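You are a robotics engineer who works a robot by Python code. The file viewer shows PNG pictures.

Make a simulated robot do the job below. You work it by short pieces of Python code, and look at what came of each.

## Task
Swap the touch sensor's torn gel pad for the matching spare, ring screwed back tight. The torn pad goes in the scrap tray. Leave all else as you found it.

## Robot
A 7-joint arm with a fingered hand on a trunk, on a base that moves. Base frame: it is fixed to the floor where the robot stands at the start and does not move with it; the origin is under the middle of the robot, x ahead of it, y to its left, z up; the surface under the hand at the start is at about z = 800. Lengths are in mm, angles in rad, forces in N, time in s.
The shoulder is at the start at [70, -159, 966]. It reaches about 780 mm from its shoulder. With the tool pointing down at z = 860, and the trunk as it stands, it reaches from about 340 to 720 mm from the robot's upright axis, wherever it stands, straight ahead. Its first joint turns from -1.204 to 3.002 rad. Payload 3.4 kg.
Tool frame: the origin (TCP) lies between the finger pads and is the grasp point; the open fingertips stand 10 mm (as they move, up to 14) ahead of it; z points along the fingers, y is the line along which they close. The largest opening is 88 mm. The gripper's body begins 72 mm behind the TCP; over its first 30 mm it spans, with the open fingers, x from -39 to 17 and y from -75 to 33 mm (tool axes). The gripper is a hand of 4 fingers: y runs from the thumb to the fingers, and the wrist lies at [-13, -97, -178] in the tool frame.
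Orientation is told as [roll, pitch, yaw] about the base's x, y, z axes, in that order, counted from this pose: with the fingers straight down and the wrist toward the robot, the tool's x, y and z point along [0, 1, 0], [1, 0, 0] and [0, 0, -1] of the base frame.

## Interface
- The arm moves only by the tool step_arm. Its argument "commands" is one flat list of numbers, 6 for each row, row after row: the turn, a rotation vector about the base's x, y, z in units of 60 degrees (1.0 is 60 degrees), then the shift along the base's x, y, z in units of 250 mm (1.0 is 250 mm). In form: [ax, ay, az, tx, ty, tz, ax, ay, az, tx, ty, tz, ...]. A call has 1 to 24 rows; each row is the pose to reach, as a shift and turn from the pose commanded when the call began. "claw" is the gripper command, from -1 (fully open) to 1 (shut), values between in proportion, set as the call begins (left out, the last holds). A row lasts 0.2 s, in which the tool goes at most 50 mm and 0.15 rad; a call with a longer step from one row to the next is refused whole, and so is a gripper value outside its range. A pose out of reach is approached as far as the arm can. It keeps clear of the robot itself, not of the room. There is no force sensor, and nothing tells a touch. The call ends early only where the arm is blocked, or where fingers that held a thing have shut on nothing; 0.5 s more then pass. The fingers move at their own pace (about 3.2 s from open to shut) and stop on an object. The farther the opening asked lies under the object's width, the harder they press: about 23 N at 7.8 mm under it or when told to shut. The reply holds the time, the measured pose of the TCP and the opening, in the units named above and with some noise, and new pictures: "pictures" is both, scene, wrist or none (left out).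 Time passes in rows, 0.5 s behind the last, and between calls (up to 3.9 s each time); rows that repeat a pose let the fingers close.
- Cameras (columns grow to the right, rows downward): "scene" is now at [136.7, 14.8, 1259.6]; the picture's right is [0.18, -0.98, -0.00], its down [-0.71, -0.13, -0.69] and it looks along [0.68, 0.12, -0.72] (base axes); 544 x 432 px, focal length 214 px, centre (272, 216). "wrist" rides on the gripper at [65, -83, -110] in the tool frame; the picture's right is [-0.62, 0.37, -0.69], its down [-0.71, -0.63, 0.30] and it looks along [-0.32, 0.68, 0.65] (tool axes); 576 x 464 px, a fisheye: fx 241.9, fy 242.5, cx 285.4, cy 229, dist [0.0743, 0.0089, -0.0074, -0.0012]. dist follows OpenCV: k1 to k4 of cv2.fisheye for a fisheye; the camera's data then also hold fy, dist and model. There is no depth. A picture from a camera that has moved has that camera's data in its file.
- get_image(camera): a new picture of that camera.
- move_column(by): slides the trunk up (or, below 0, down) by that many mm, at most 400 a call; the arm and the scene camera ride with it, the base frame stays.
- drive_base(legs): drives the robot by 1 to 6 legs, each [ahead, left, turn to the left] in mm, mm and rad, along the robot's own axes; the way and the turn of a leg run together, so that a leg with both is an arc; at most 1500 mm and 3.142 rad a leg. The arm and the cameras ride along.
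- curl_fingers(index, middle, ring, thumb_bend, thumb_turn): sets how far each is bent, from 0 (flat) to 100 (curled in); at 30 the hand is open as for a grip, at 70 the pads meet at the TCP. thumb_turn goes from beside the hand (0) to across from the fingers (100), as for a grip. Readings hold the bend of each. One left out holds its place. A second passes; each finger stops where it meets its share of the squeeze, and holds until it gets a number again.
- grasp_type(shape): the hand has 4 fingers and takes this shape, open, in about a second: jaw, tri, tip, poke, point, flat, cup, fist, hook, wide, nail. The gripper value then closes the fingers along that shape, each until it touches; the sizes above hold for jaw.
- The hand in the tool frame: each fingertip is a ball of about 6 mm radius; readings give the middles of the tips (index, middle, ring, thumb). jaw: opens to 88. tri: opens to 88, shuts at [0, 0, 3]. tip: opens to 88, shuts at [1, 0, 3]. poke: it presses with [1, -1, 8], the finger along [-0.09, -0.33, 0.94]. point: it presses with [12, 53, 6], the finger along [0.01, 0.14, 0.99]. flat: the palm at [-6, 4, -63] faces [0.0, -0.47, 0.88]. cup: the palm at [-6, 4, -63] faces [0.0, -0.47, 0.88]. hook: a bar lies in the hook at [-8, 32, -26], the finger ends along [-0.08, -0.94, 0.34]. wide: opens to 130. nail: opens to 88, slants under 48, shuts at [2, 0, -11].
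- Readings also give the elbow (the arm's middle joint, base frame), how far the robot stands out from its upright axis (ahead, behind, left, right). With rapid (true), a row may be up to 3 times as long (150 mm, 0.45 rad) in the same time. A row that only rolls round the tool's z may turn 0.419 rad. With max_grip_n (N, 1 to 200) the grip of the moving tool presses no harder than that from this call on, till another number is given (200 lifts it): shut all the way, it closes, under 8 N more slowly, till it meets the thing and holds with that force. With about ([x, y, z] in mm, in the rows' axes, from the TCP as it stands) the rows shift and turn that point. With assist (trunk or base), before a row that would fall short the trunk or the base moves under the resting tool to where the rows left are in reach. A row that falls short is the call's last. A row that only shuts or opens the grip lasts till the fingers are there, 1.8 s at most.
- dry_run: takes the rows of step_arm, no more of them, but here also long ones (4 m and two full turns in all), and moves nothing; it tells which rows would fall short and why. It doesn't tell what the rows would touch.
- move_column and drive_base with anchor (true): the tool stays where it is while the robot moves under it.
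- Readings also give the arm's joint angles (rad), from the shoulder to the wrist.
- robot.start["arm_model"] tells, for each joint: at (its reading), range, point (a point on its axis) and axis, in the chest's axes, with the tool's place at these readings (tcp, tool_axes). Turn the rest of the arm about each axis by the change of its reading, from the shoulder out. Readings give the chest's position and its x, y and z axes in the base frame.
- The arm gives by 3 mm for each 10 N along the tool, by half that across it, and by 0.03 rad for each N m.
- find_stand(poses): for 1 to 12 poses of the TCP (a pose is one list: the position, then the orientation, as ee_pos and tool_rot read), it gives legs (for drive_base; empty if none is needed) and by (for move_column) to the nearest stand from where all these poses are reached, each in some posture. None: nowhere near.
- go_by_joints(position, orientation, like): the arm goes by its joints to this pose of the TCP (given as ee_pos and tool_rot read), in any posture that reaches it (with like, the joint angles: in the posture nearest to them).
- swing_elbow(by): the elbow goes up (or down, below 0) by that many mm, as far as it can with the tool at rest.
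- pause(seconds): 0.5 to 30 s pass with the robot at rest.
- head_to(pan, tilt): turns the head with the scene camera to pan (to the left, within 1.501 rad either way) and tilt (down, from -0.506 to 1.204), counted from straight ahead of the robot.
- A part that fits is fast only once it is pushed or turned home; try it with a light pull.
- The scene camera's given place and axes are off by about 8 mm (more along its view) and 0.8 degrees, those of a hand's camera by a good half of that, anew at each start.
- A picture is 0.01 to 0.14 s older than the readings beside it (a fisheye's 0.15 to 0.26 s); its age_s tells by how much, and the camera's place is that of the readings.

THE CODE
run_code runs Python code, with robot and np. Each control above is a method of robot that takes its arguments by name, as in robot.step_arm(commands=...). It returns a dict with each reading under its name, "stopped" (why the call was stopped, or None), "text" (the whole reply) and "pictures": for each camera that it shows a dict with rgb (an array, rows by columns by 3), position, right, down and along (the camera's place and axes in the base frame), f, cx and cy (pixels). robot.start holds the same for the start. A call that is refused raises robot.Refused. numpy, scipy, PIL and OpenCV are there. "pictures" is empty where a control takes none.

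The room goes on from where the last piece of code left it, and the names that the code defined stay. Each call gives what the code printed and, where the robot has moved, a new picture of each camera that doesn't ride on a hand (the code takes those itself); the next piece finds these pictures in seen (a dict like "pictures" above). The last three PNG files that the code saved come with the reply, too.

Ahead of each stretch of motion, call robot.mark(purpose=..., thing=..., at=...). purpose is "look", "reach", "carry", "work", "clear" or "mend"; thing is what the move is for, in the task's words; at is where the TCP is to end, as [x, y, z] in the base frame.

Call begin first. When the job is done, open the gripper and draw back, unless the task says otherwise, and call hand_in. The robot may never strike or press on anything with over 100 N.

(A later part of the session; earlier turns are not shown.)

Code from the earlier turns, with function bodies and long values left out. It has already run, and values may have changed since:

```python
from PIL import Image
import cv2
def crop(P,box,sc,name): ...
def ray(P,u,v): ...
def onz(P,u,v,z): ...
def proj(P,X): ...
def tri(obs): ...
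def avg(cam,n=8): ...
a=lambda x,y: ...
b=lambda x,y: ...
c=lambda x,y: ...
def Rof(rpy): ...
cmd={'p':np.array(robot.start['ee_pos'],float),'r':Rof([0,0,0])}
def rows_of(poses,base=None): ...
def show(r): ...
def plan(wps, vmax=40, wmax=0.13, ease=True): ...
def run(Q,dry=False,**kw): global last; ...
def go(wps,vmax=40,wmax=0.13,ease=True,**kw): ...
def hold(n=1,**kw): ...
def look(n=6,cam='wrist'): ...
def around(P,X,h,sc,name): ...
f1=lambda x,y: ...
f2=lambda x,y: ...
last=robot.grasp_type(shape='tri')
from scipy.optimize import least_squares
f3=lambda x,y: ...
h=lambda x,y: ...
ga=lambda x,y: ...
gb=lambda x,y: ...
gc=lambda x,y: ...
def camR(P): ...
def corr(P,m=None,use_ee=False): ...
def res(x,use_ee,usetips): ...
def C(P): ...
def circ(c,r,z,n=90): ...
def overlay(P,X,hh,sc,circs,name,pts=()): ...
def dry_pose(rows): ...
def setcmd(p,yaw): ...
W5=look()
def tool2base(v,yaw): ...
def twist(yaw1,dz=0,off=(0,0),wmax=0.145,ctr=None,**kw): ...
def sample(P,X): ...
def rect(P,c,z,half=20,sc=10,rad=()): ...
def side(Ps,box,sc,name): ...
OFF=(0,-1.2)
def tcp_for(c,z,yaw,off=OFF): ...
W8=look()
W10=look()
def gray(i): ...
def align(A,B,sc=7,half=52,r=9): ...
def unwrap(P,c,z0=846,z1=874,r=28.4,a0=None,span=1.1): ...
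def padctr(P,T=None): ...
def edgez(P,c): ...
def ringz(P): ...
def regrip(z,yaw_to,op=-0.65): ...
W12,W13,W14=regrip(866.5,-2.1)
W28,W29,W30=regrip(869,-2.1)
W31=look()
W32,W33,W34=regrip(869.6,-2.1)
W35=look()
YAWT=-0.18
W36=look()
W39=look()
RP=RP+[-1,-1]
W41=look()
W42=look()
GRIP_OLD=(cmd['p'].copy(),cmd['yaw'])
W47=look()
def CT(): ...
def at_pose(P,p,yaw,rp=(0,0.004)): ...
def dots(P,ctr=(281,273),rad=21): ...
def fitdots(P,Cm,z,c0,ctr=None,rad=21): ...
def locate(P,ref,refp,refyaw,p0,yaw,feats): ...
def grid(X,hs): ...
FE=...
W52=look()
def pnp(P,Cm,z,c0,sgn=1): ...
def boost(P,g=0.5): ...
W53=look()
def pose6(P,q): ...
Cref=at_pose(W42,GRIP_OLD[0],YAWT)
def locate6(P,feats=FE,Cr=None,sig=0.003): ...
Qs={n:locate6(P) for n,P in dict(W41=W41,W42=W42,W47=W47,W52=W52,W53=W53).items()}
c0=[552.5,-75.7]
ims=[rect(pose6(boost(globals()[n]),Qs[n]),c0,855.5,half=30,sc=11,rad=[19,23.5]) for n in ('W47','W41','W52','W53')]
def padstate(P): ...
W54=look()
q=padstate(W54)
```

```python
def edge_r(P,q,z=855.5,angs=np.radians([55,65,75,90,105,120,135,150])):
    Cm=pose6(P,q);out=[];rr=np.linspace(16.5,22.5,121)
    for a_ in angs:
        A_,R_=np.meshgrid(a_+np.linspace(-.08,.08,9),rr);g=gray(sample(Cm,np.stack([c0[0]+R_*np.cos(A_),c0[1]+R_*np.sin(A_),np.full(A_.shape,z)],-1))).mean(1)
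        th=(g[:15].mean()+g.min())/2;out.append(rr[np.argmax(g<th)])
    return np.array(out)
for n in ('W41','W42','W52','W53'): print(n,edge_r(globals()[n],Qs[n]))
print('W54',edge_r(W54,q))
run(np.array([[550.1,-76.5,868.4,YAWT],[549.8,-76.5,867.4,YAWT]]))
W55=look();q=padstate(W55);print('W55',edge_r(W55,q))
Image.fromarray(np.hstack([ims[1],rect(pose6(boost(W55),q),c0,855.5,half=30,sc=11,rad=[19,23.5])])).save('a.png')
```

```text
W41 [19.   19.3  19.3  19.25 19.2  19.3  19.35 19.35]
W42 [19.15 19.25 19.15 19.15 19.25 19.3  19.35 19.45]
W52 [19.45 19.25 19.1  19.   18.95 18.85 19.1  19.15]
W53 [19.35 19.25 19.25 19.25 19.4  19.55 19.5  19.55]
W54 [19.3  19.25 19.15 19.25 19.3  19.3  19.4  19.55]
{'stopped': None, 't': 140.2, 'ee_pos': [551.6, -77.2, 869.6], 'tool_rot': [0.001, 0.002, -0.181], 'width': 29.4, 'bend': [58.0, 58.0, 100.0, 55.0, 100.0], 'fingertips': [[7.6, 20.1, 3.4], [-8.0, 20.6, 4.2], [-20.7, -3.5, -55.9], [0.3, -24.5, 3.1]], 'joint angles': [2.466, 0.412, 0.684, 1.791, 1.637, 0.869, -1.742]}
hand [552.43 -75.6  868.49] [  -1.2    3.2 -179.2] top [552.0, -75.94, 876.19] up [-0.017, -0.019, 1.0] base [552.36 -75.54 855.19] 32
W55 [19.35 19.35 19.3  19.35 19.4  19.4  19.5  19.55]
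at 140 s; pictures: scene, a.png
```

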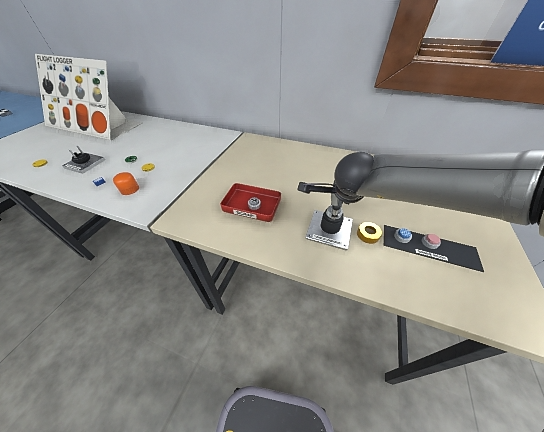

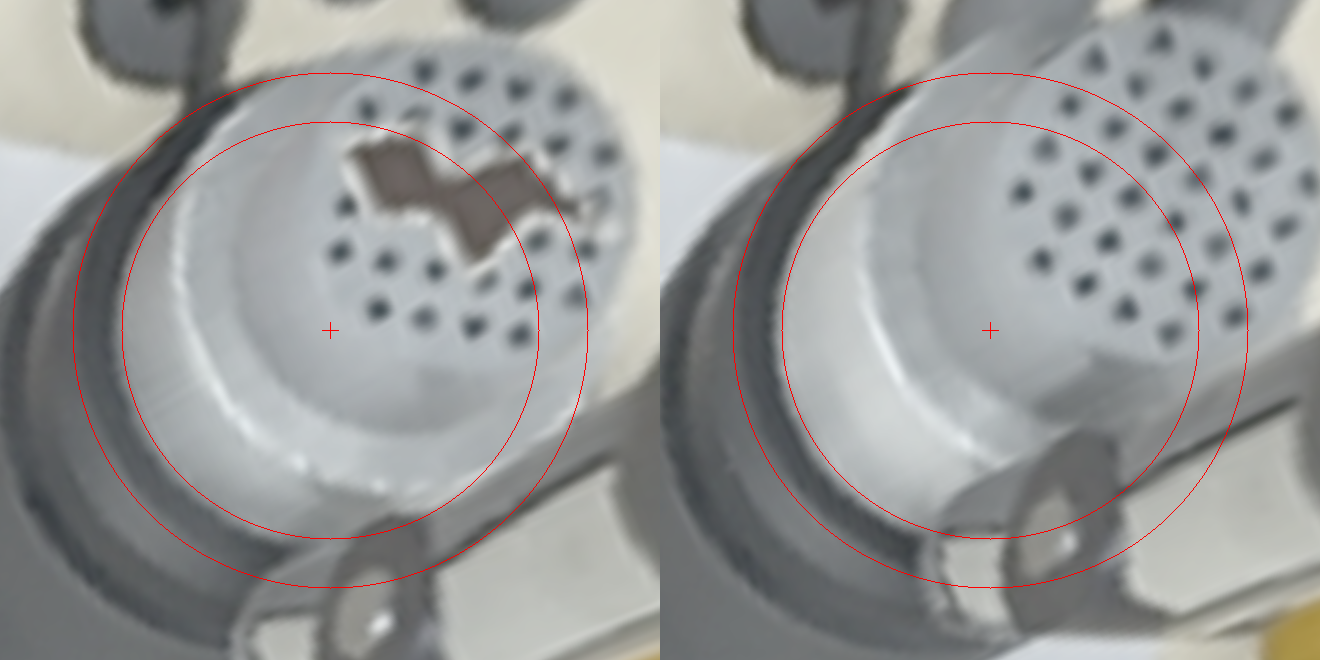

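```python
run(np.array([[551.4,-76.1,867.6,YAWT]]*3),claw=-0.15)
W56=look();q=padstate(W56);print('W56',edge_r(W56,q))
Image.fromarray(np.hstack([ims[1],rect(pose6(boost(W56),q),c0,855.5,half=30,sc=11,rad=[19,23.5])])).save('a.png')
```

```text
{'stopped': None, 't': 141.4, 'ee_pos': [551.2, -75.6, 869.2], 'tool_rot': [0.001, 0.004, -0.181], 'width': 53.3, 'bend': [47.0, 44.0, 97.0, 46.0, 100.0], 'fingertips': [[7.0, 30.5, 2.4], [-7.0, 35.3, 3.0], [-21.2, -6.0, -47.9], [-0.7, -33.1, 3.1]], 'joint angles': [2.463, 0.407, 0.684, 1.789, 1.637, 0.869, -1.738]}
hand [552.45 -74.56 866.33] [  -0.6    6.  -179.9] top [551.8, -75.42, 872.75] up [-0.007, 0.01, 1.0] base [551.95 -75.63 851.75] 32
W56 [18.9  19.2  19.25 19.25 19.2  19.3  19.35 19.55]
at 141 s; pictures: scene, a.png
```

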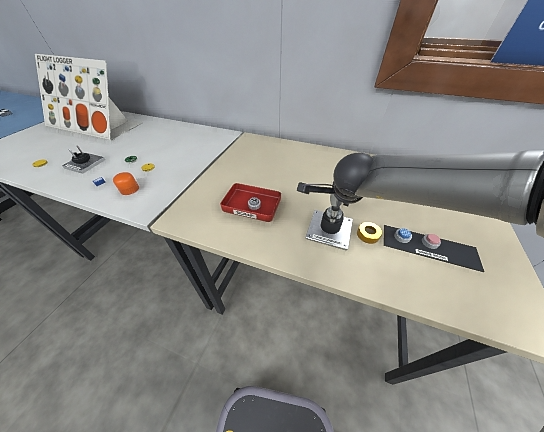

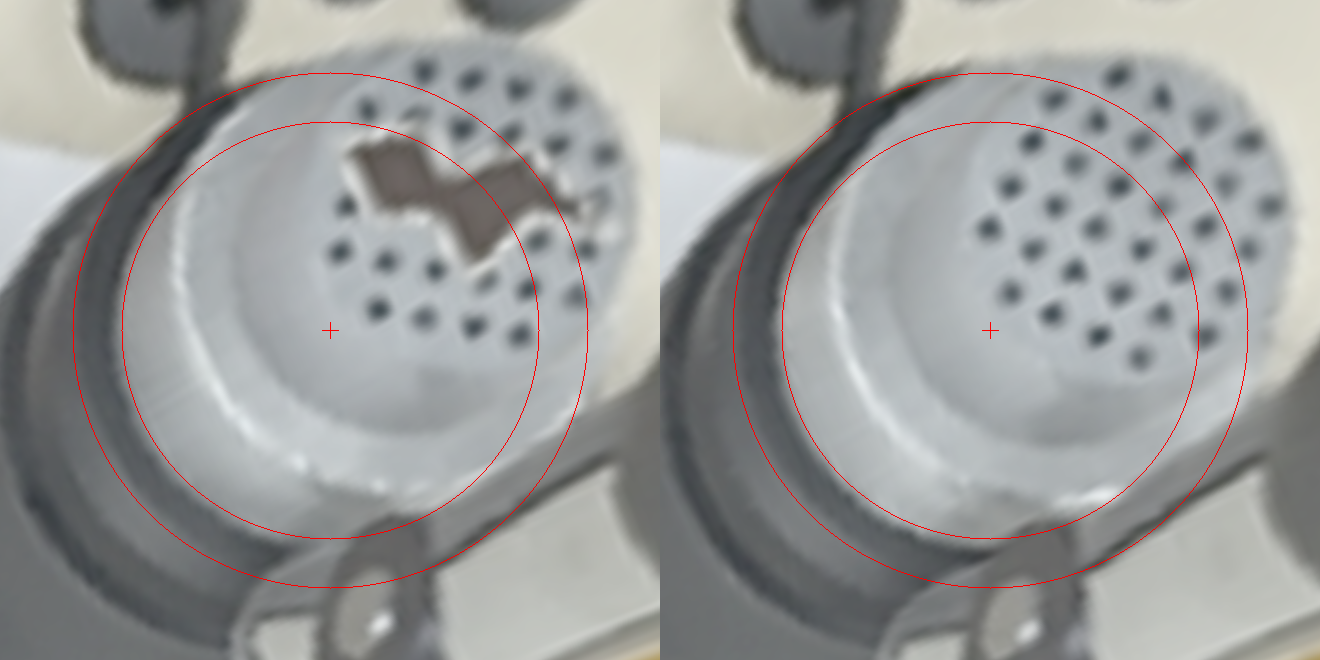

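```python
robot.mark(purpose='reach',thing='ring',at=[545.2,-176.2,815.5])
go([[551.4,-77,890,YAWT],[548,-130,892,YAWT],tcp_for(RP,855,YAWT),tcp_for(RP,838,YAWT)],vmax=28,claw=-0.65)
W57=look()
overlay(C(W57),[*RP,815],80,6,[(RP,28.4,799),(RP,15,820.5)],'a.png')
```

```text
{'stopped': None, 't': 143.4, 'ee_pos': [547.3, -175.6, 839.0], 'tool_rot': [0.003, 0.004, -0.181], 'width': 72.9, 'bend': [37.0, 37.0, 95.0, 36.0, 98.0], 'fingertips': [[7.3, 41.7, 3.1], [-6.3, 41.9, 2.9], [-21.7, -6.5, -47.4], [0.1, -42.5, 3.0]], 'joint angles': [2.496, 0.67, 0.529, 1.883, 1.482, 0.787, -1.847]}
a.png box [171, 205, 331, 365] scale 6
at 143 s; pictures: scene, a.png
```

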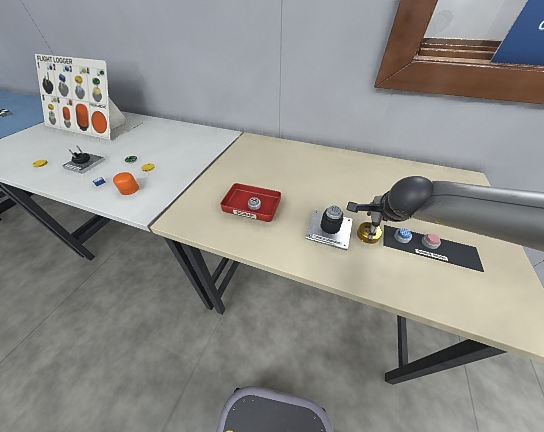

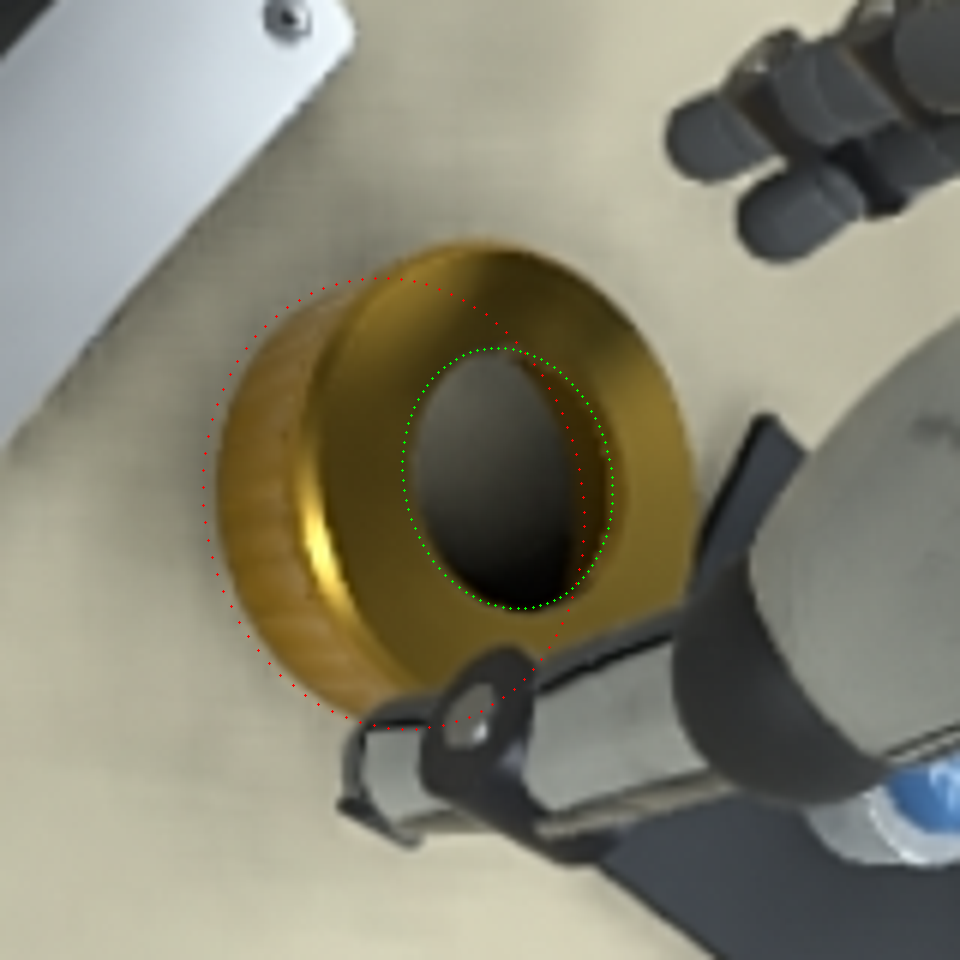

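```python
go([tcp_for(RP+[0,-0.5],815.5,YAWT)],vmax=12)
W58=look()
hold(1,claw=1,max_grip_n=200)
W59=look()
assert 40<last['width']<58
robot.mark(purpose='carry',thing='ring, back onto the sensor',at=[552,-75.6,869])
SC=np.array([550.8,-76.3])
go([tcp_for(RP,865,-0.1),[547,-140,900,0.25],tcp_for(SC,903,0.6)],vmax=30)
W60=look()
side([W39,W58,W59],(205,215,325,335),5,'a.png');side([W36,W60],(165,205,335,345),5,'b.png');print(W36['cmd'],cmd)
```

```text
{'stopped': None, 't': 144.6, 'ee_pos': [546.8, -177.4, 816.4], 'tool_rot': [0.001, 0.004, -0.181], 'width': 72.9, 'bend': [37.0, 37.0, 95.0, 36.0, 98.0], 'fingertips': [[7.3, 41.7, 3.1], [-6.3, 41.9, 2.9], [-21.7, -6.5, -47.4], [0.1, -42.5, 3.0]], 'joint angles': [2.456, 0.667, 0.506, 1.894, 1.408, 0.752, -1.782]}
{'stopped': None, 't': 146.5, 'ee_pos': [547.2, -177.0, 816.4], 'tool_rot': [0.001, 0.004, -0.181], 'width': 50.0, 'bend': [48.0, 49.0, 99.0, 47.0, 99.0], 'fingertips': [[7.0, 30.5, 2.9], [-6.7, 30.0, 2.9], [-21.1, -6.2, -52.1], [0.3, -35.0, 1.9]], 'joint angles': [2.456, 0.665, 0.508, 1.892, 1.41, 0.752, -1.782]}
{'stopped': None, 't': 149.5, 'ee_pos': [553.9, -74.0, 902.5], 'tool_rot': [0.004, -0.003, 0.597], 'width': 49.9, 'bend': [48.0, 49.0, 100.0, 47.0, 99.0], 'fingertips': [[7.0, 30.5, 2.9], [-6.7, 30.0, 2.9], [-21.1, -3.3, -54.3], [0.3, -35.0, 1.9]], 'joint angles': [2.323, 0.695, 0.92, 1.674, 1.988, 0.782, -2.925]}
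(array([552.49, -74.92, 903.  ]), 0.6) {'p': array([551.79, -75.62, 903.  ]), 'r': Rotation.from_matrix(array([[ 0.83, -0.56,  0.  ],
                            [ 0.56,  0.83,  0.  ],
                            [ 0.  ,  0.  ,  1.  ]])), 'yaw': 0.6}
at 150 s; pictures: scene, a.png, b.png
```

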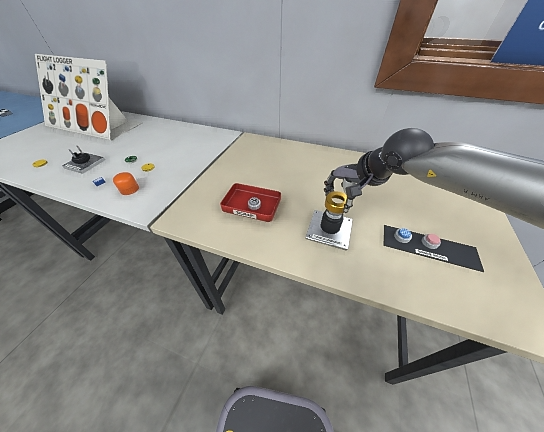

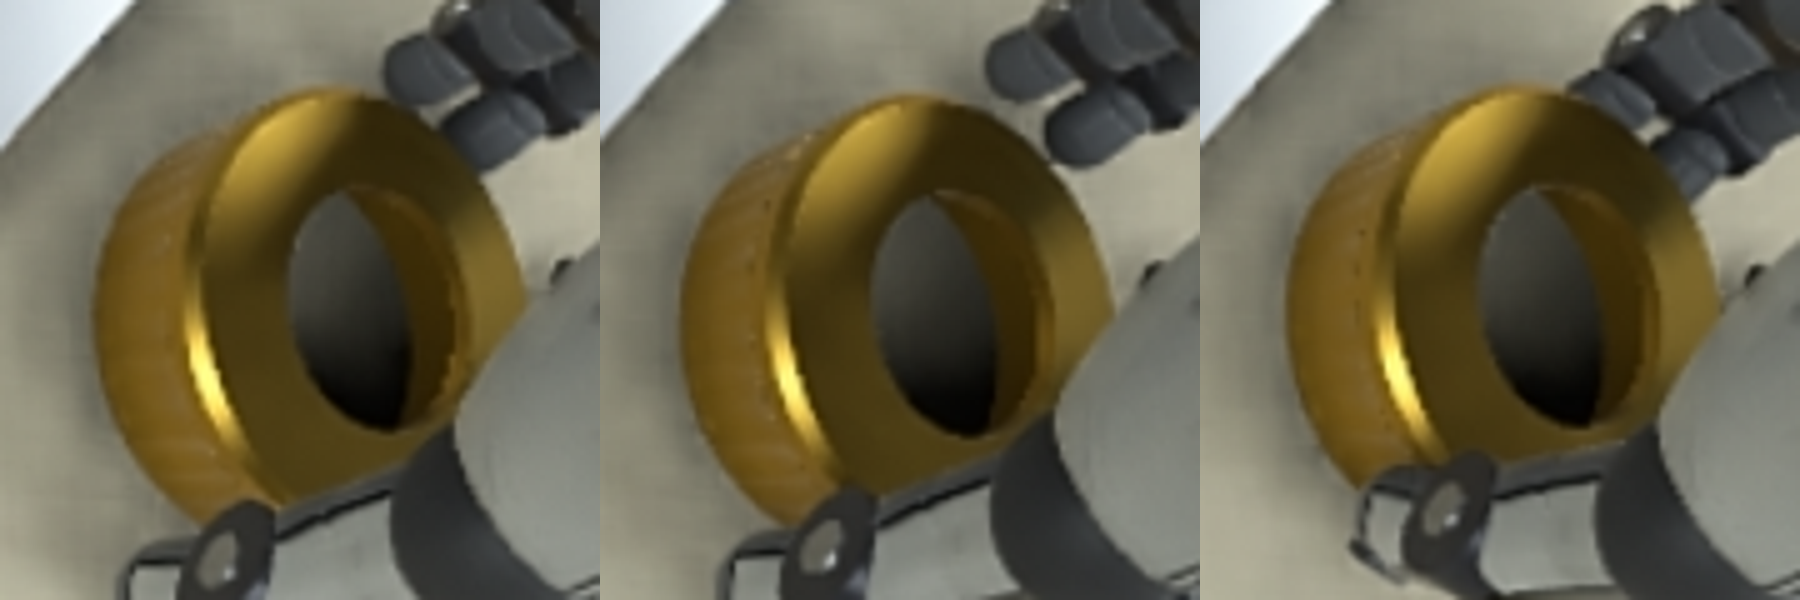

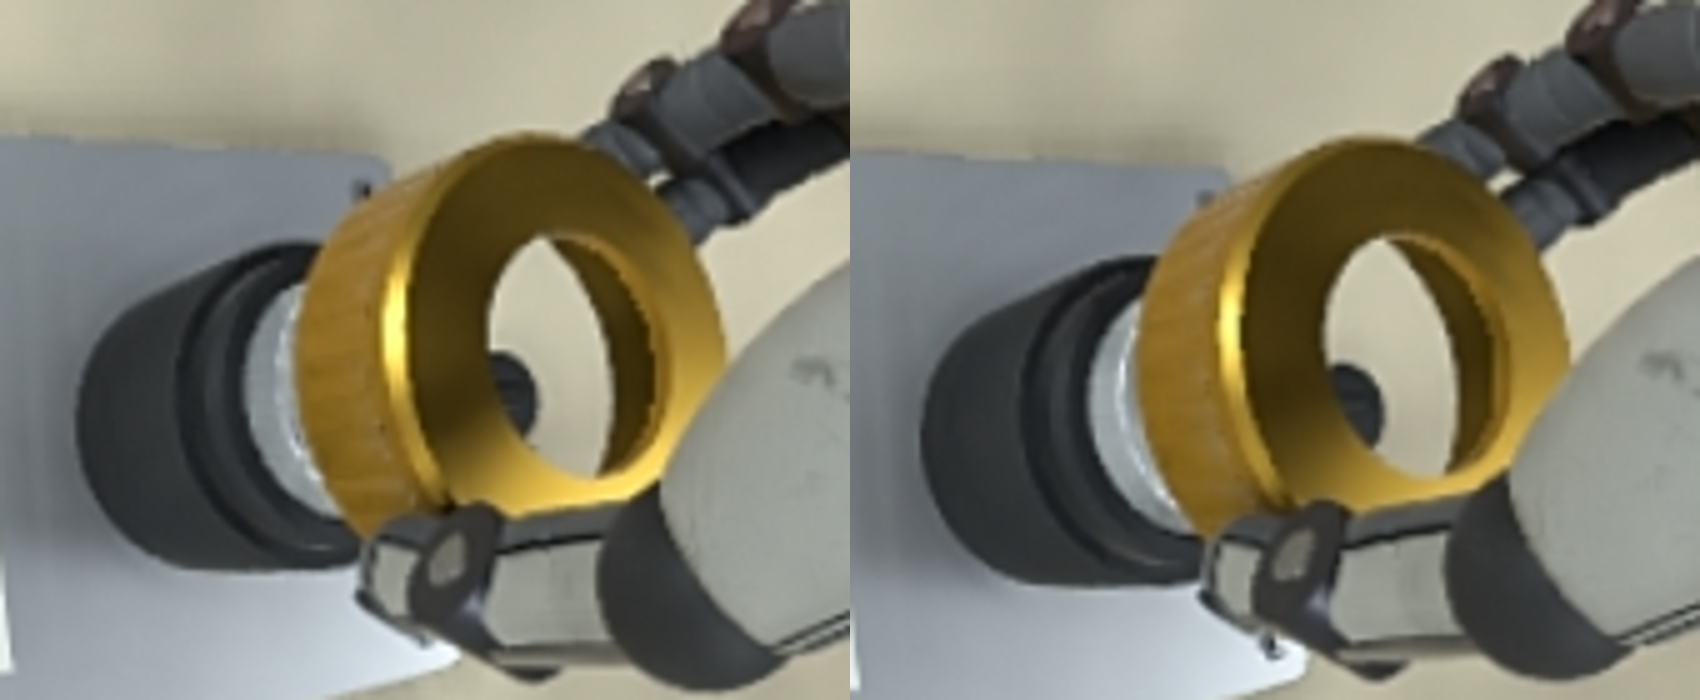

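```python
def shift(A,B,box):
    up=lambda I,b:cv2.resize((I['rgb'][b[1]:b[3],b[0]:b[2],0].astype(np.float32)-I['rgb'][b[1]:b[3],b[0]:b[2],2])/(I['rgb'][b[1]:b[3],b[0]:b[2],0].astype(np.float32)+20),None,fx=10,fy=10,interpolation=cv2.INTER_CUBIC)
    R_=cv2.matchTemplate(up(B,(box[0]-6,box[1]-6,box[2]+6,box[3]+6)),up(A,box),cv2.TM_CCOEFF_NORMED);_,v,_,l=cv2.minMaxLoc(R_);return (np.array(l)-60)/10,round(v,2)
for n in ('W27','W31','W32','W35','W36','W60'):
    P=globals()[n];q=locate6(P);print(n,P['cmd'][0],q[:3],(q[3:]*1000).round(1),shift(W31,P,(220,226,305,300)))
    if n not in('W36','W60'): print('   pad',pnp(P,pose6(P,q),874.5,(552.5,-75.7)),pnp(P,CT(),-(873.1-q[2]),(0,-1),-1))
J=np.array([proj(CT(),np.array([0,0,3.])+e)[0]-proj(CT(),[0,0,3.])[0] for e in np.eye(3)]);print(J)
```

```text
W27 [552.49 -74.92 871.9 ] [551.11 -74.36 868.92] [  4.1  -0.4 592.7] (array([1.2, 1.7]), 0.99)
   pad ([552.0, -75.8, 873.77], 'up', [-0.003, -0.007, 1.0], 23) ([-1.67, -0.07, -4.86], 'up', [-0.0, -0.006, -1.0], 23)
W31 [552.49 -74.92 873.  ] [551.61 -75.66 869.4 ] [ -1.4   1.1 596. ] (array([0., 0.]), 1.0)
   pad ([552.93, -75.74, 872.68], 'up', [-0.006, -0.008, 1.0], 23) ([-0.81, 1.04, -3.28], 'up', [-0.004, -0.01, -1.0], 23)
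W32 [552.49 -74.92 869.6 ] [551.37 -76.43 869.1 ] [  2.8   1.7 597.2] (array([ 0.1, -1.3]), 0.99)
   pad ([552.45, -75.73, 873.13], 'up', [-0.009, -0.005, 1.0], 22) ([-0.02, 1.28, -4.03], 'up', [0.004, -0.012, -1.0], 22)
W35 [552.49 -74.92 873.6 ] [551.98 -76.09 873.03] [  5.3   3.2 598.4] (array([0.3, 0.9]), 0.92)
   pad ([552.16, -75.72, 873.47], 'up', [-0.005, -0.004, 1.0], 22) ([0.21, 0.36, -0.44], 'up', [0.005, -0.01, -1.0], 22)
W36 [552.49 -74.92 903.  ] [552.17 -76.54 901.87] [  4.6   5.7 600.5] (array([0.8, 1.4]), 0.83)
W60 [551.79 -75.62 903.  ] [552.96 -74.68 902.9 ] [  4.5  -3.3 597. ] (array([-1.4,  1.9]), 0.83)
[[-0.99 -1.01]
 [ 0.63 -1.15]
 [-1.01  0.25]]
at 150 s; pictures: none, as the robot has not moved
```

```python
go([[550.8,-76.0,890,0.6],[550.8,-76.0,876,0.6]],vmax=9)
W61=look();q=locate6(W61);print(q[:3],(q[3:]*1000).round(1),shift(W35,W61,(220,226,305,300)))
side([boost(W35,.7),boost(W61,.7)],(190,215,320,335),6,'b.png')
```

```text
{'stopped': None, 't': 151.2, 'ee_pos': [551.0, -77.5, 876.3], 'tool_rot': [0.004, -0.003, 0.597], 'width': 49.8, 'bend': [48.0, 49.0, 100.0, 47.0, 99.0], 'fingertips': [[7.0, 30.5, 2.9], [-6.7, 30.0, 2.9], [-21.1, -3.3, -54.3], [0.3, -35.0, 1.9]], 'joint angles': [2.293, 0.707, 0.887, 1.714, 1.932, 0.719, -2.892]}
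[551.84 -76.71 875.78] [  5.2  -3.5 596.4] (array([-2. ,  0.5]), 0.97)
at 151 s; pictures: scene, b.png
```

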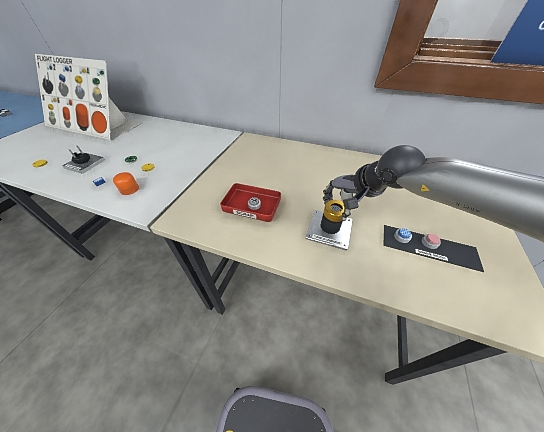

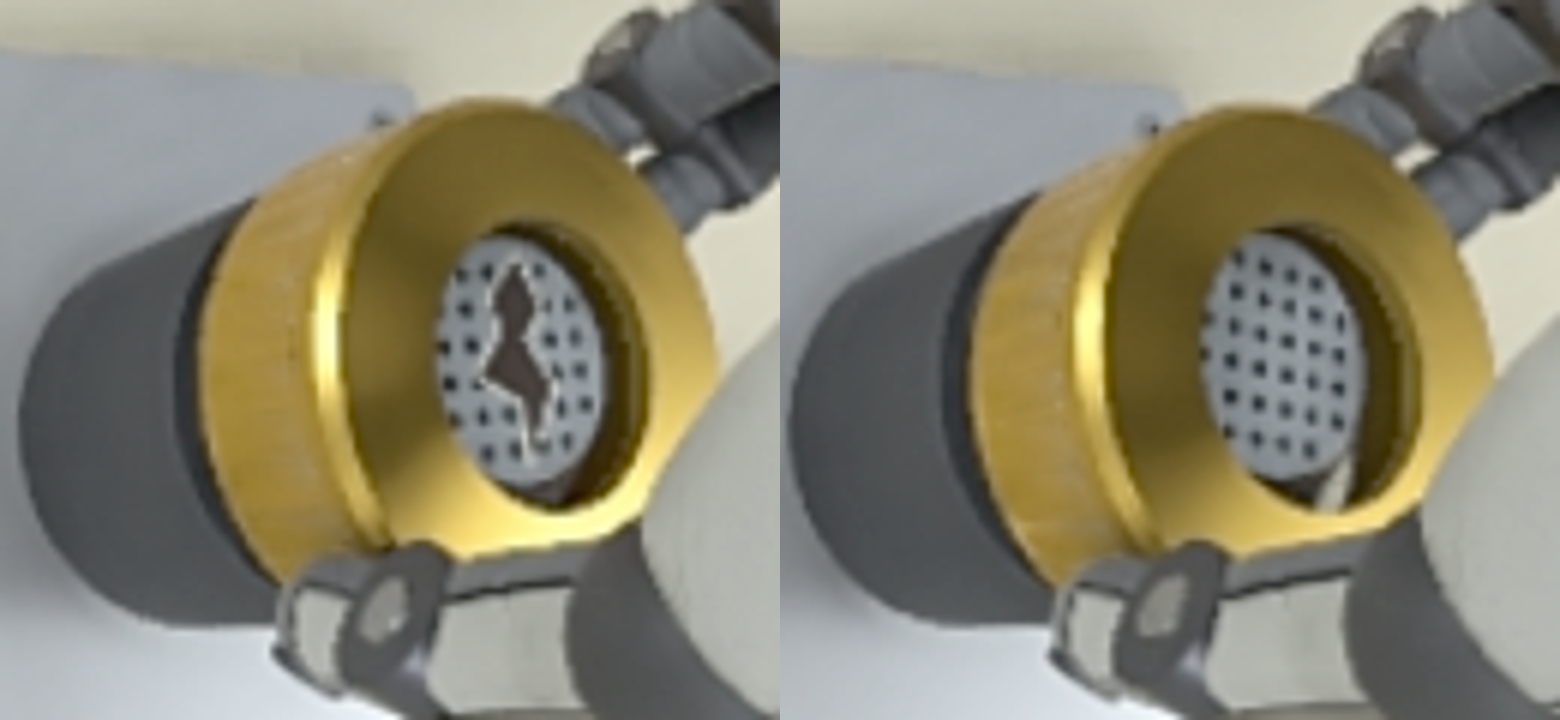

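```python
run(np.array([[550.9,-74.4,875.5,0.6],[550.9,-74.4,873,0.6],[550.9,-74.6,871,0.6],[550.9,-74.8,869.5,0.6]]))
W62=look();q=locate6(W62);print(q[:3],(q[3:]*1000).round(1),shift(W31,W62,(220,226,305,300)))
def ringstate(P):
    q=locate6(P);Cm=pose6(P,q);t,_,n,k=pnp(P,Cm,873.1,(552.3,-75.7));print('hand',q[:3],(q[3:]*1000).round(1),'pad',t,n,k,'edge',edgez(Cm,np.array([552.35,-75.7])))
for P in (W8,W31,W32,W35,W61,W62): ringstate(P)
side([boost(W31,.7),boost(W62,.7)],(190,215,320,335),6,'b.png')
```

```text
{'stopped': None, 't': 152.2, 'ee_pos': [552.2, -75.0, 871.2], 'tool_rot': [0.004, -0.001, 0.597], 'width': 49.4, 'bend': [48.0, 49.0, 100.0, 47.0, 99.0], 'fingertips': [[7.0, 30.5, 2.9], [-6.7, 30.0, 2.9], [-21.1, -3.3, -54.3], [0.3, -34.1, 2.9]], 'joint angles': [2.286, 0.702, 0.881, 1.721, 1.918, 0.707, -2.88]}
[551.6  -75.14 870.76] [  5.5  -1.9 595.9] (array([-0.9,  1. ]), 0.98)
hand [551.85 -77.11 866.07] [  1.9   2.7 495.1] pad [551.68, -75.74, 874.17] [-0.008, -0.008, 1.0] 24 edge (np.float64(847.04), array([847.1, 847.1, 847.2, 847.1, 847. , 846.9, 846.9, 847. , 846.8]))
hand [551.61 -75.66 869.4 ] [ -1.4   1.1 596. ] pad [552.93, -75.74, 872.68] [-0.006, -0.008, 1.0] 23 edge (np.float64(850.95), array([850.9, 850.8, 850.9, 851. , 851. , 850.9, 851. , 850.9, 850.8]))
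hand [551.37 -76.43 869.1 ] [  2.8   1.7 597.2] pad [552.45, -75.73, 873.13] [-0.009, -0.005, 1.0] 22 edge (np.float64(850.71), array([850.6, 850.6, 850.6, 850.6, 850.7, 850.7, 850.7, 850.7, 850.8]))
hand [551.98 -76.09 873.03] [  5.3   3.2 598.4] pad [552.16, -75.72, 873.47] [-0.005, -0.004, 1.0] 22 edge (np.float64(856.05), array([856.8, 856.7, 856.7, 856.4, 856.1, 855.9, 855.8, 855.4, 855. ]))
hand [551.84 -76.71 875.78] [  5.2  -3.5 596.4] pad [551.76, -75.27, 873.68] [-0.009, 0.002, 1.0] 31 edge (np.float64(856.82), array([858.1, 857.9, 857.5, 857.2, 856.9, 856.7, 856.3, 855.8, 855.3]))
hand [551.6  -75.14 870.76] [  5.5  -1.9 595.9] pad [551.91, -75.32, 873.74] [-0.001, 0.002, 1.0] 32 edge (np.float64(851.16), array([851.1, 851.1, 851.2, 851.2, 851.2, 851.2, 851.3, 850.9, 850.8]))
at 152 s; pictures: scene, b.png
```

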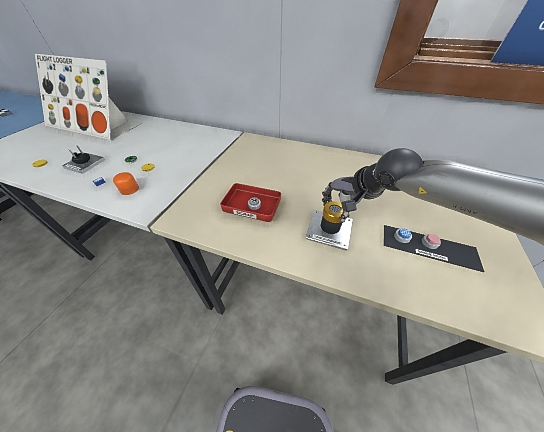

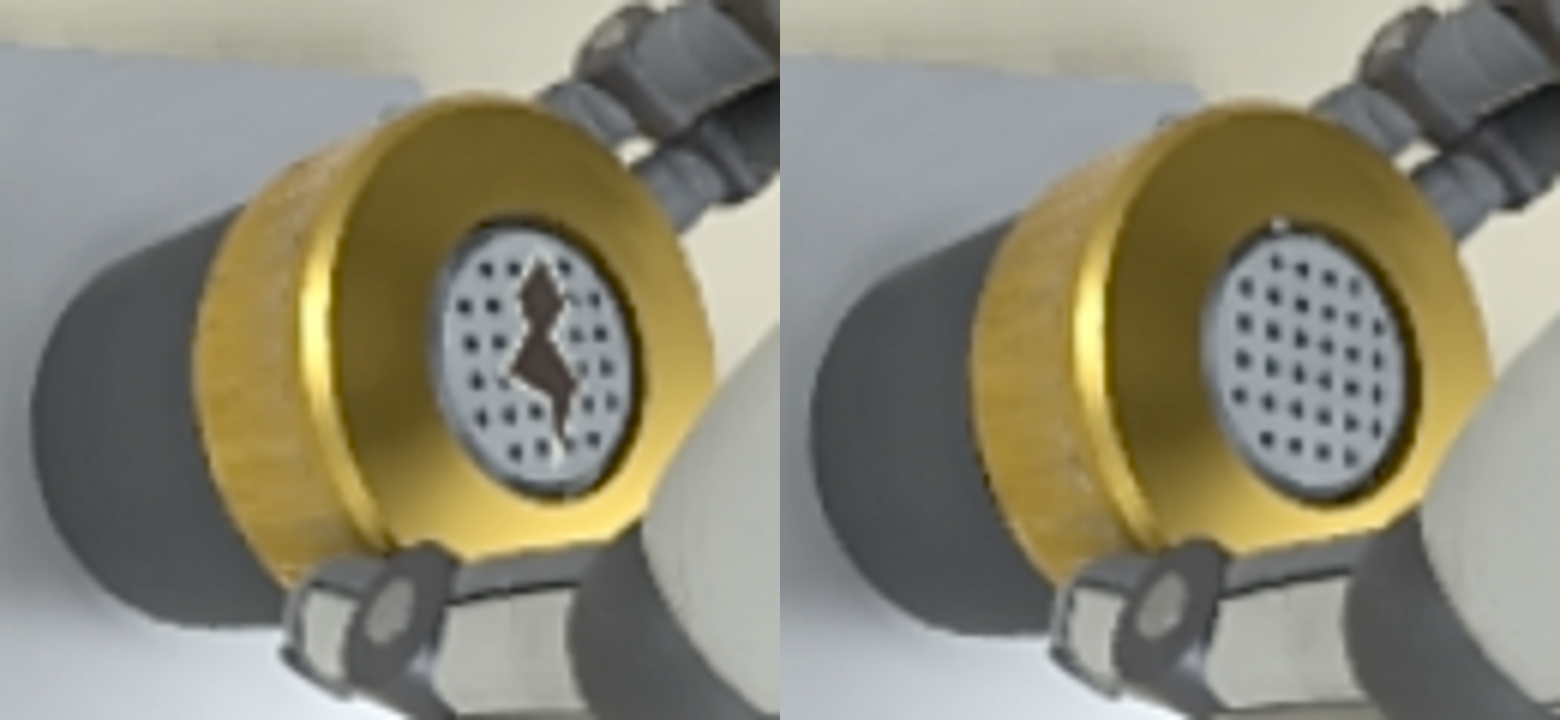

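```python
SC=np.array([550.3,-76.1])
robot.mark(purpose='work',thing='screw the ring tight',at=[549.7,-77.1,865])
twist(-2.1,dz=-1.0,off=OFF,ctr=SC)
W63=look()
def rel(P,z0=873.1):
    # ring's lower edge against the pad's dot pattern
    Cm=C(P);t,_,n,k=pnp(P,Cm,874.5,(551.3,-76.2));u,v=proj(Cm,t)[0];c_=onz(Cm,u,v,874.5)[:2]
    return c_.round(1).tolist(),k,float(edgez(Cm,c_)[0])
for n in ('W4','W5','W9','W13','W17','W21','W25','W29','W33','W34','W63'): print(n,rel(globals()[n]))
side([boost(W30,.7),boost(W34,.7),boost(W63,.7)],(195,215,315,325),5,'b.png')
```

```text
{'stopped': None, 't': 156.9, 'ee_pos': [550.2, -77.0, 870.3], 'tool_rot': [-0.003, 0.001, -2.104], 'width': 48.8, 'bend': [48.0, 49.0, 100.0, 48.0, 99.0], 'fingertips': [[9.0, 28.6, 3.1], [-7.7, 29.0, 2.6], [-21.2, -3.0, -54.4], [1.8, -33.4, 3.1]], 'joint angles': [2.094, -0.143, 0.49, 0.775, 2.423, 1.904, -0.609]}
W4 ([550.0, -77.0], 24, 847.7)
W5 ([550.4, -75.5], 22, 848.67)
W9 ([549.8, -76.7], 24, 847.81)
W13 ([549.9, -77.5], 23, 849.13)
W17 ([549.4, -76.7], 22, 849.73)
W21 ([550.5, -76.5], 24, 850.65)
W25 ([550.5, -77.1], 22, 851.51)
W29 ([550.6, -75.3], 21, 851.78)
W33 ([549.6, -76.3], 23, 852.49)
W34 ([549.7, -76.6], 25, 852.65)
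W63 ([549.3, -76.2], 32, 851.06)
at 157 s; pictures: scene, b.png
```

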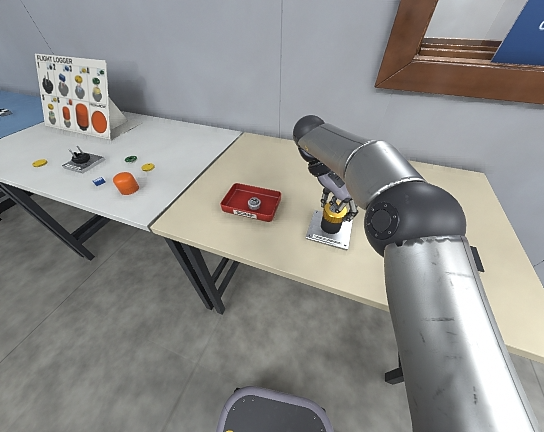

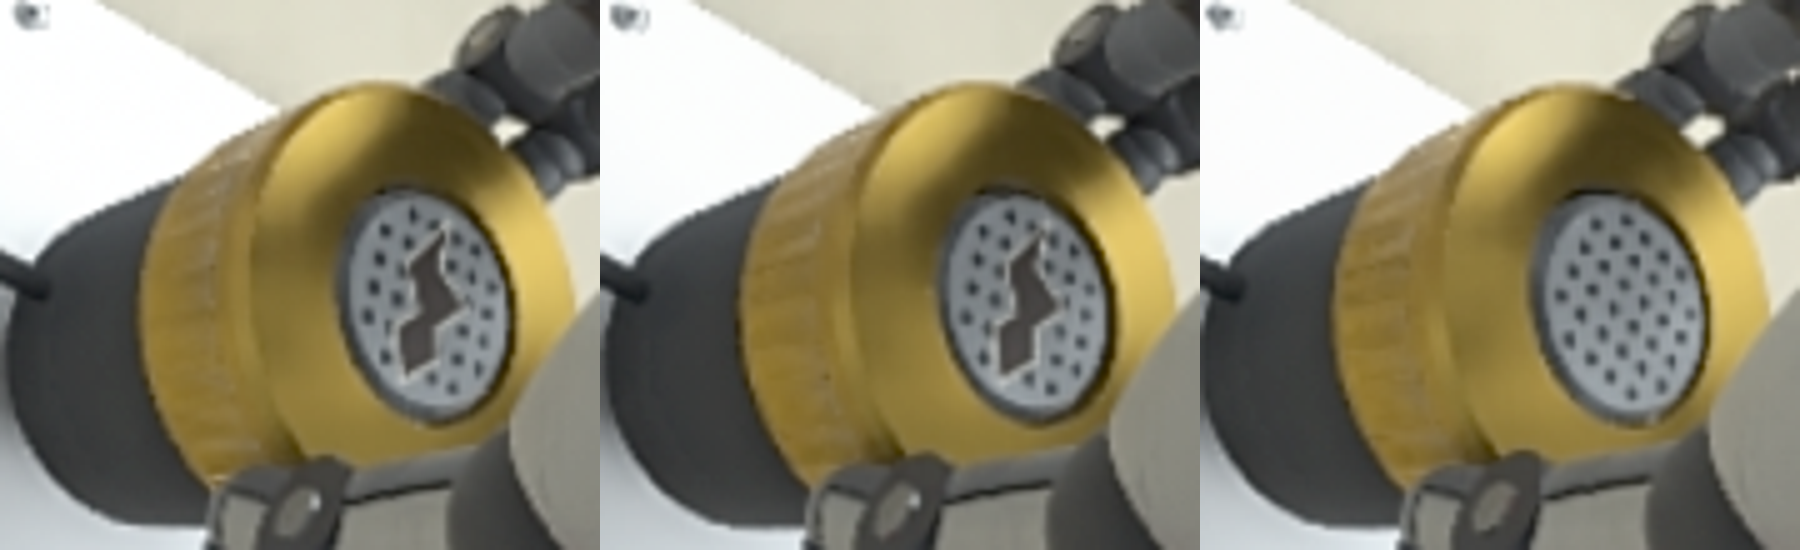

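```python
log=[]
def stroke(z):
    A,B,D=regrip(z,0.6)
    twist(-2.1,dz=-1.0,off=OFF)
    E=look();log.append((A,B,D,E))
    print('>> before',rel(A),rel(B),'after',rel(E));ringstate(B)
_show=show
def show(r): print(r['stopped'],r['t'],r['ee_pos'],r['tool_rot'],r['width'],r['fingertips'])
for z in (869.2,868.5): stroke(z)
side([boost(W63,.7),boost(log[0][3],.7),boost(log[1][3],.7)],(195,215,315,325),5,'b.png')
```

```text
None 158.4 [549.9, -76.6, 868.2] [-0.003, 0.001, -2.104] 75.2 [[8.0, 42.6, 3.7], [-8.0, 43.0, 4.2], [-20.8, -6.8, -46.6], [0.2, -42.6, 3.1]]
None 163.1 [552.0, -75.4, 868.7] [0.002, 0.001, 0.595] 75.2 [[7.4, 42.3, 4.1], [-8.0, 43.0, 4.2], [-20.8, -6.8, -46.6], [0.2, -42.6, 3.1]]
None 165.2 [552.2, -75.5, 868.3] [0.002, 0.001, 0.595] 48.4 [[8.4, 28.9, 2.6], [-8.1, 28.6, 2.9], [-21.3, -5.7, -51.8], [0.0, -34.1, 3.4]]
None 169.8 [549.9, -77.6, 866.9] [0.001, -0.003, -2.101] 46.0 [[5.6, 29.7, 3.0], [-8.1, 28.6, 2.9], [-21.4, -4.1, -54.5], [0.0, -34.1, 3.4]]
>> before ([549.9, -75.9], 32, 851.85) ([551.6, -75.1], 32, 852.26) after ([550.3, -76.4], 32, 851.1)
hand [552.24 -75.62 867.58] [  3.5   0.1 593.3] pad [555.51, -77.08, 873.06] [-0.002, -0.003, 1.0] 26 edge (np.float64(850.07), array([850.1, 849.9, 850. , 850. , 850.2, 850. , 850.2, 850. , 849.9]))
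None 171.3 [551.3, -77.8, 867.8] [0.0, -0.001, -2.101] 72.4 [[8.0, 43.1, 2.5], [-6.9, 42.0, 2.9], [-20.7, -5.9, -47.4], [0.3, -43.5, 1.6]]
None 176.0 [551.1, -75.7, 867.9] [-0.001, 0.001, 0.595] 72.3 [[8.0, 43.1, 2.5], [-7.5, 42.8, 4.4], [-20.7, -5.9, -47.4], [0.3, -43.5, 1.6]]
None 177.9 [551.1, -75.8, 867.7] [-0.001, 0.001, 0.597] 45.9 [[7.2, 30.7, 2.8], [-7.8, 30.7, 2.9], [-20.6, -5.6, -51.9], [0.1, -31.6, 3.5]]
None 182.5 [550.7, -75.8, 867.8] [0.003, 0.0, -2.104] 44.5 [[7.8, 30.0, 2.7], [-8.1, 29.3, 3.4], [-20.9, -3.9, -55.1], [-0.2, -32.5, 2.1]]
>> before ([550.5, -76.9], 32, 850.79) ([550.7, -75.1], 32, 852.26) after ([550.1, -76.1], 32, 849.93)
hand [551.27 -75.85 868.09] [  0.3   0.2 593.7] pad [552.23, -75.4, 873.34] [-0.006, -0.003, 1.0] 32 edge (np.float64(849.87), array([849.7, 849.7, 849.9, 849.8, 849.8, 849.9, 849.9, 850. , 849.8]))
at 183 s; pictures: scene, b.png
```

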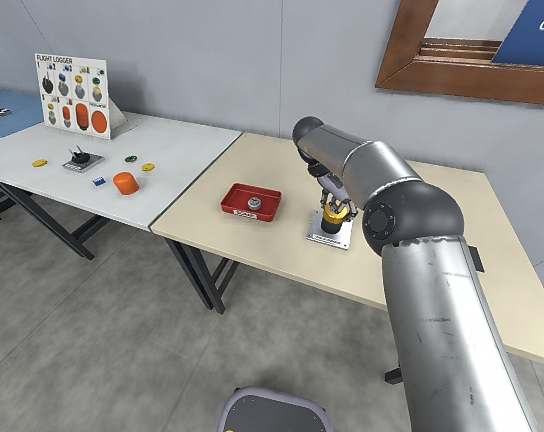

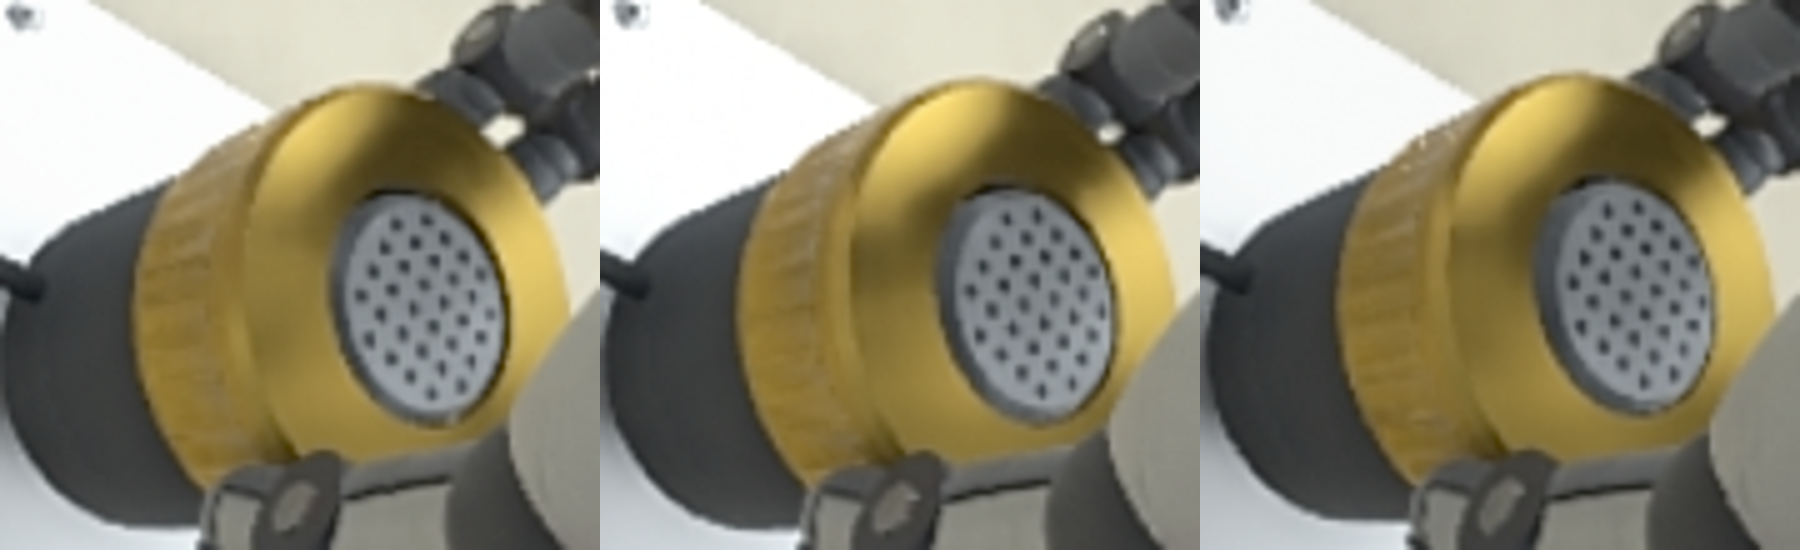

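```python
for z in (867.8,867.2,866.5): stroke(z)
side([boost(l[3],.7) for l in log[-3:]],(195,215,315,325),5,'b.png')
side([boost(l,.7) for l in (W14,W10,W5)],(195,215,315,325),5,'a.png')
```

```text
None 184.1 [549.9, -76.9, 867.4] [0.001, 0.0, -2.104] 71.8 [[8.3, 41.9, 3.2], [-7.3, 41.9, 3.0], [-20.7, -5.9, -47.0], [-0.8, -43.2, 2.6]]
None 188.7 [550.8, -76.5, 867.9] [0.002, -0.005, 0.602] 71.8 [[8.3, 41.9, 3.2], [-7.3, 41.9, 3.0], [-21.3, -6.0, -45.3], [-0.8, -43.2, 2.6]]
None 190.6 [549.8, -75.0, 867.2] [0.003, -0.001, 0.599] 46.5 [[7.6, 30.9, 4.5], [-7.7, 31.1, 2.6], [-20.9, -6.0, -51.3], [0.8, -31.9, 3.5]]
None 195.2 [551.7, -77.3, 867.8] [0.004, 0.004, -2.102] 45.8 [[7.4, 30.1, 4.0], [-7.4, 30.7, 3.7], [-21.2, -4.1, -55.3], [-0.7, -33.3, 3.3]]
>> before ([549.2, -75.7], 32, 850.42) ([551.4, -76.4], 32, 851.03) after ([549.4, -77.0], 32, 848.78)
hand [551.14 -75.51 866.85] [  3.8  -6.2 598.7] pad [555.33, -77.09, 873.29] [-0.018, 0.001, 1.0] 28 edge (np.float64(848.75), array([848.6, 848.6, 848.8, 848.7, 848.8, 848.8, 848.8, 848.7, 848.6]))
None 196.7 [550.2, -76.3, 867.9] [0.002, 0.004, -2.099] 72.7 [[7.0, 42.1, 3.6], [-6.9, 41.8, 3.5], [-21.2, -5.7, -48.0], [0.6, -42.5, 1.2]]
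None 201.4 [553.2, -76.4, 868.1] [0.005, 0.004, 0.601] 72.7 [[7.0, 42.1, 3.6], [-7.1, 42.9, 3.4], [-21.2, -5.7, -48.0], [0.6, -42.5, 1.2]]
None 203.5 [552.8, -75.9, 867.8] [0.005, 0.005, 0.601] 49.6 [[7.1, 29.9, 3.6], [-8.2, 29.3, 2.4], [-21.4, -5.8, -51.4], [-0.1, -34.2, 3.2]]
None 208.2 [549.8, -77.8, 865.6] [0.005, -0.001, -2.1] 45.1 [[7.0, 29.3, 3.7], [-8.2, 29.3, 2.4], [-22.7, -4.3, -55.0], [-0.9, -34.0, 1.5]]
>> before ([548.7, -75.7], 32, 848.76) ([552.8, -75.8], 32, 850.24) after ([549.9, -76.4], 32, 849.33)
hand [552.22 -75.96 867.21] [  6.2   3.3 599.7] pad [552.32, -75.35, 873.12] [-0.006, -0.002, 1.0] 32 edge (np.float64(848.33), array([848.2, 848.3, 848.3, 848.2, 848.4, 848.2, 848.4, 848.4, 848.3]))
None 209.7 [549.6, -77.4, 865.7] [0.002, 0.003, -2.103] 74.7 [[7.6, 42.2, 4.8], [-8.4, 42.2, 3.5], [-21.4, -6.4, -47.1], [0.3, -43.3, 3.2]]
None 214.3 [553.4, -76.7, 865.2] [0.001, 0.002, 0.602] 74.7 [[7.6, 42.2, 4.8], [-8.4, 42.2, 3.5], [-21.4, -6.4, -47.1], [0.3, -43.3, 3.2]]
None 216.4 [553.0, -76.9, 864.9] [0.0, 0.004, 0.6] 47.5 [[6.7, 29.9, 3.2], [-6.9, 29.2, 2.8], [-20.4, -6.1, -51.6], [-0.5, -33.0, 1.8]]
None 221.0 [548.4, -75.0, 866.2] [-0.003, 0.0, -2.101] 44.1 [[6.7, 29.9, 3.2], [-8.6, 29.6, 4.0], [-20.9, -3.8, -56.1], [-1.3, -33.2, 1.6]]
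>> before ([549.9, -76.5], 32, 849.32) ([551.6, -75.9], 32, 850.0) after ([550.3, -76.8], 26, 851.66)
hand [552.99 -76.11 864.76] [  2.2   1.1 598.8] pad [552.03, -75.39, 873.26] [-0.001, -0.003, 1.0] 32 edge (np.float64(847.5), array([847.4, 847.4, 847.3, 847.5, 847.5, 847.4, 847.6, 847.6, 847.5]))
at 221 s; pictures: scene, b.png, a.png
```

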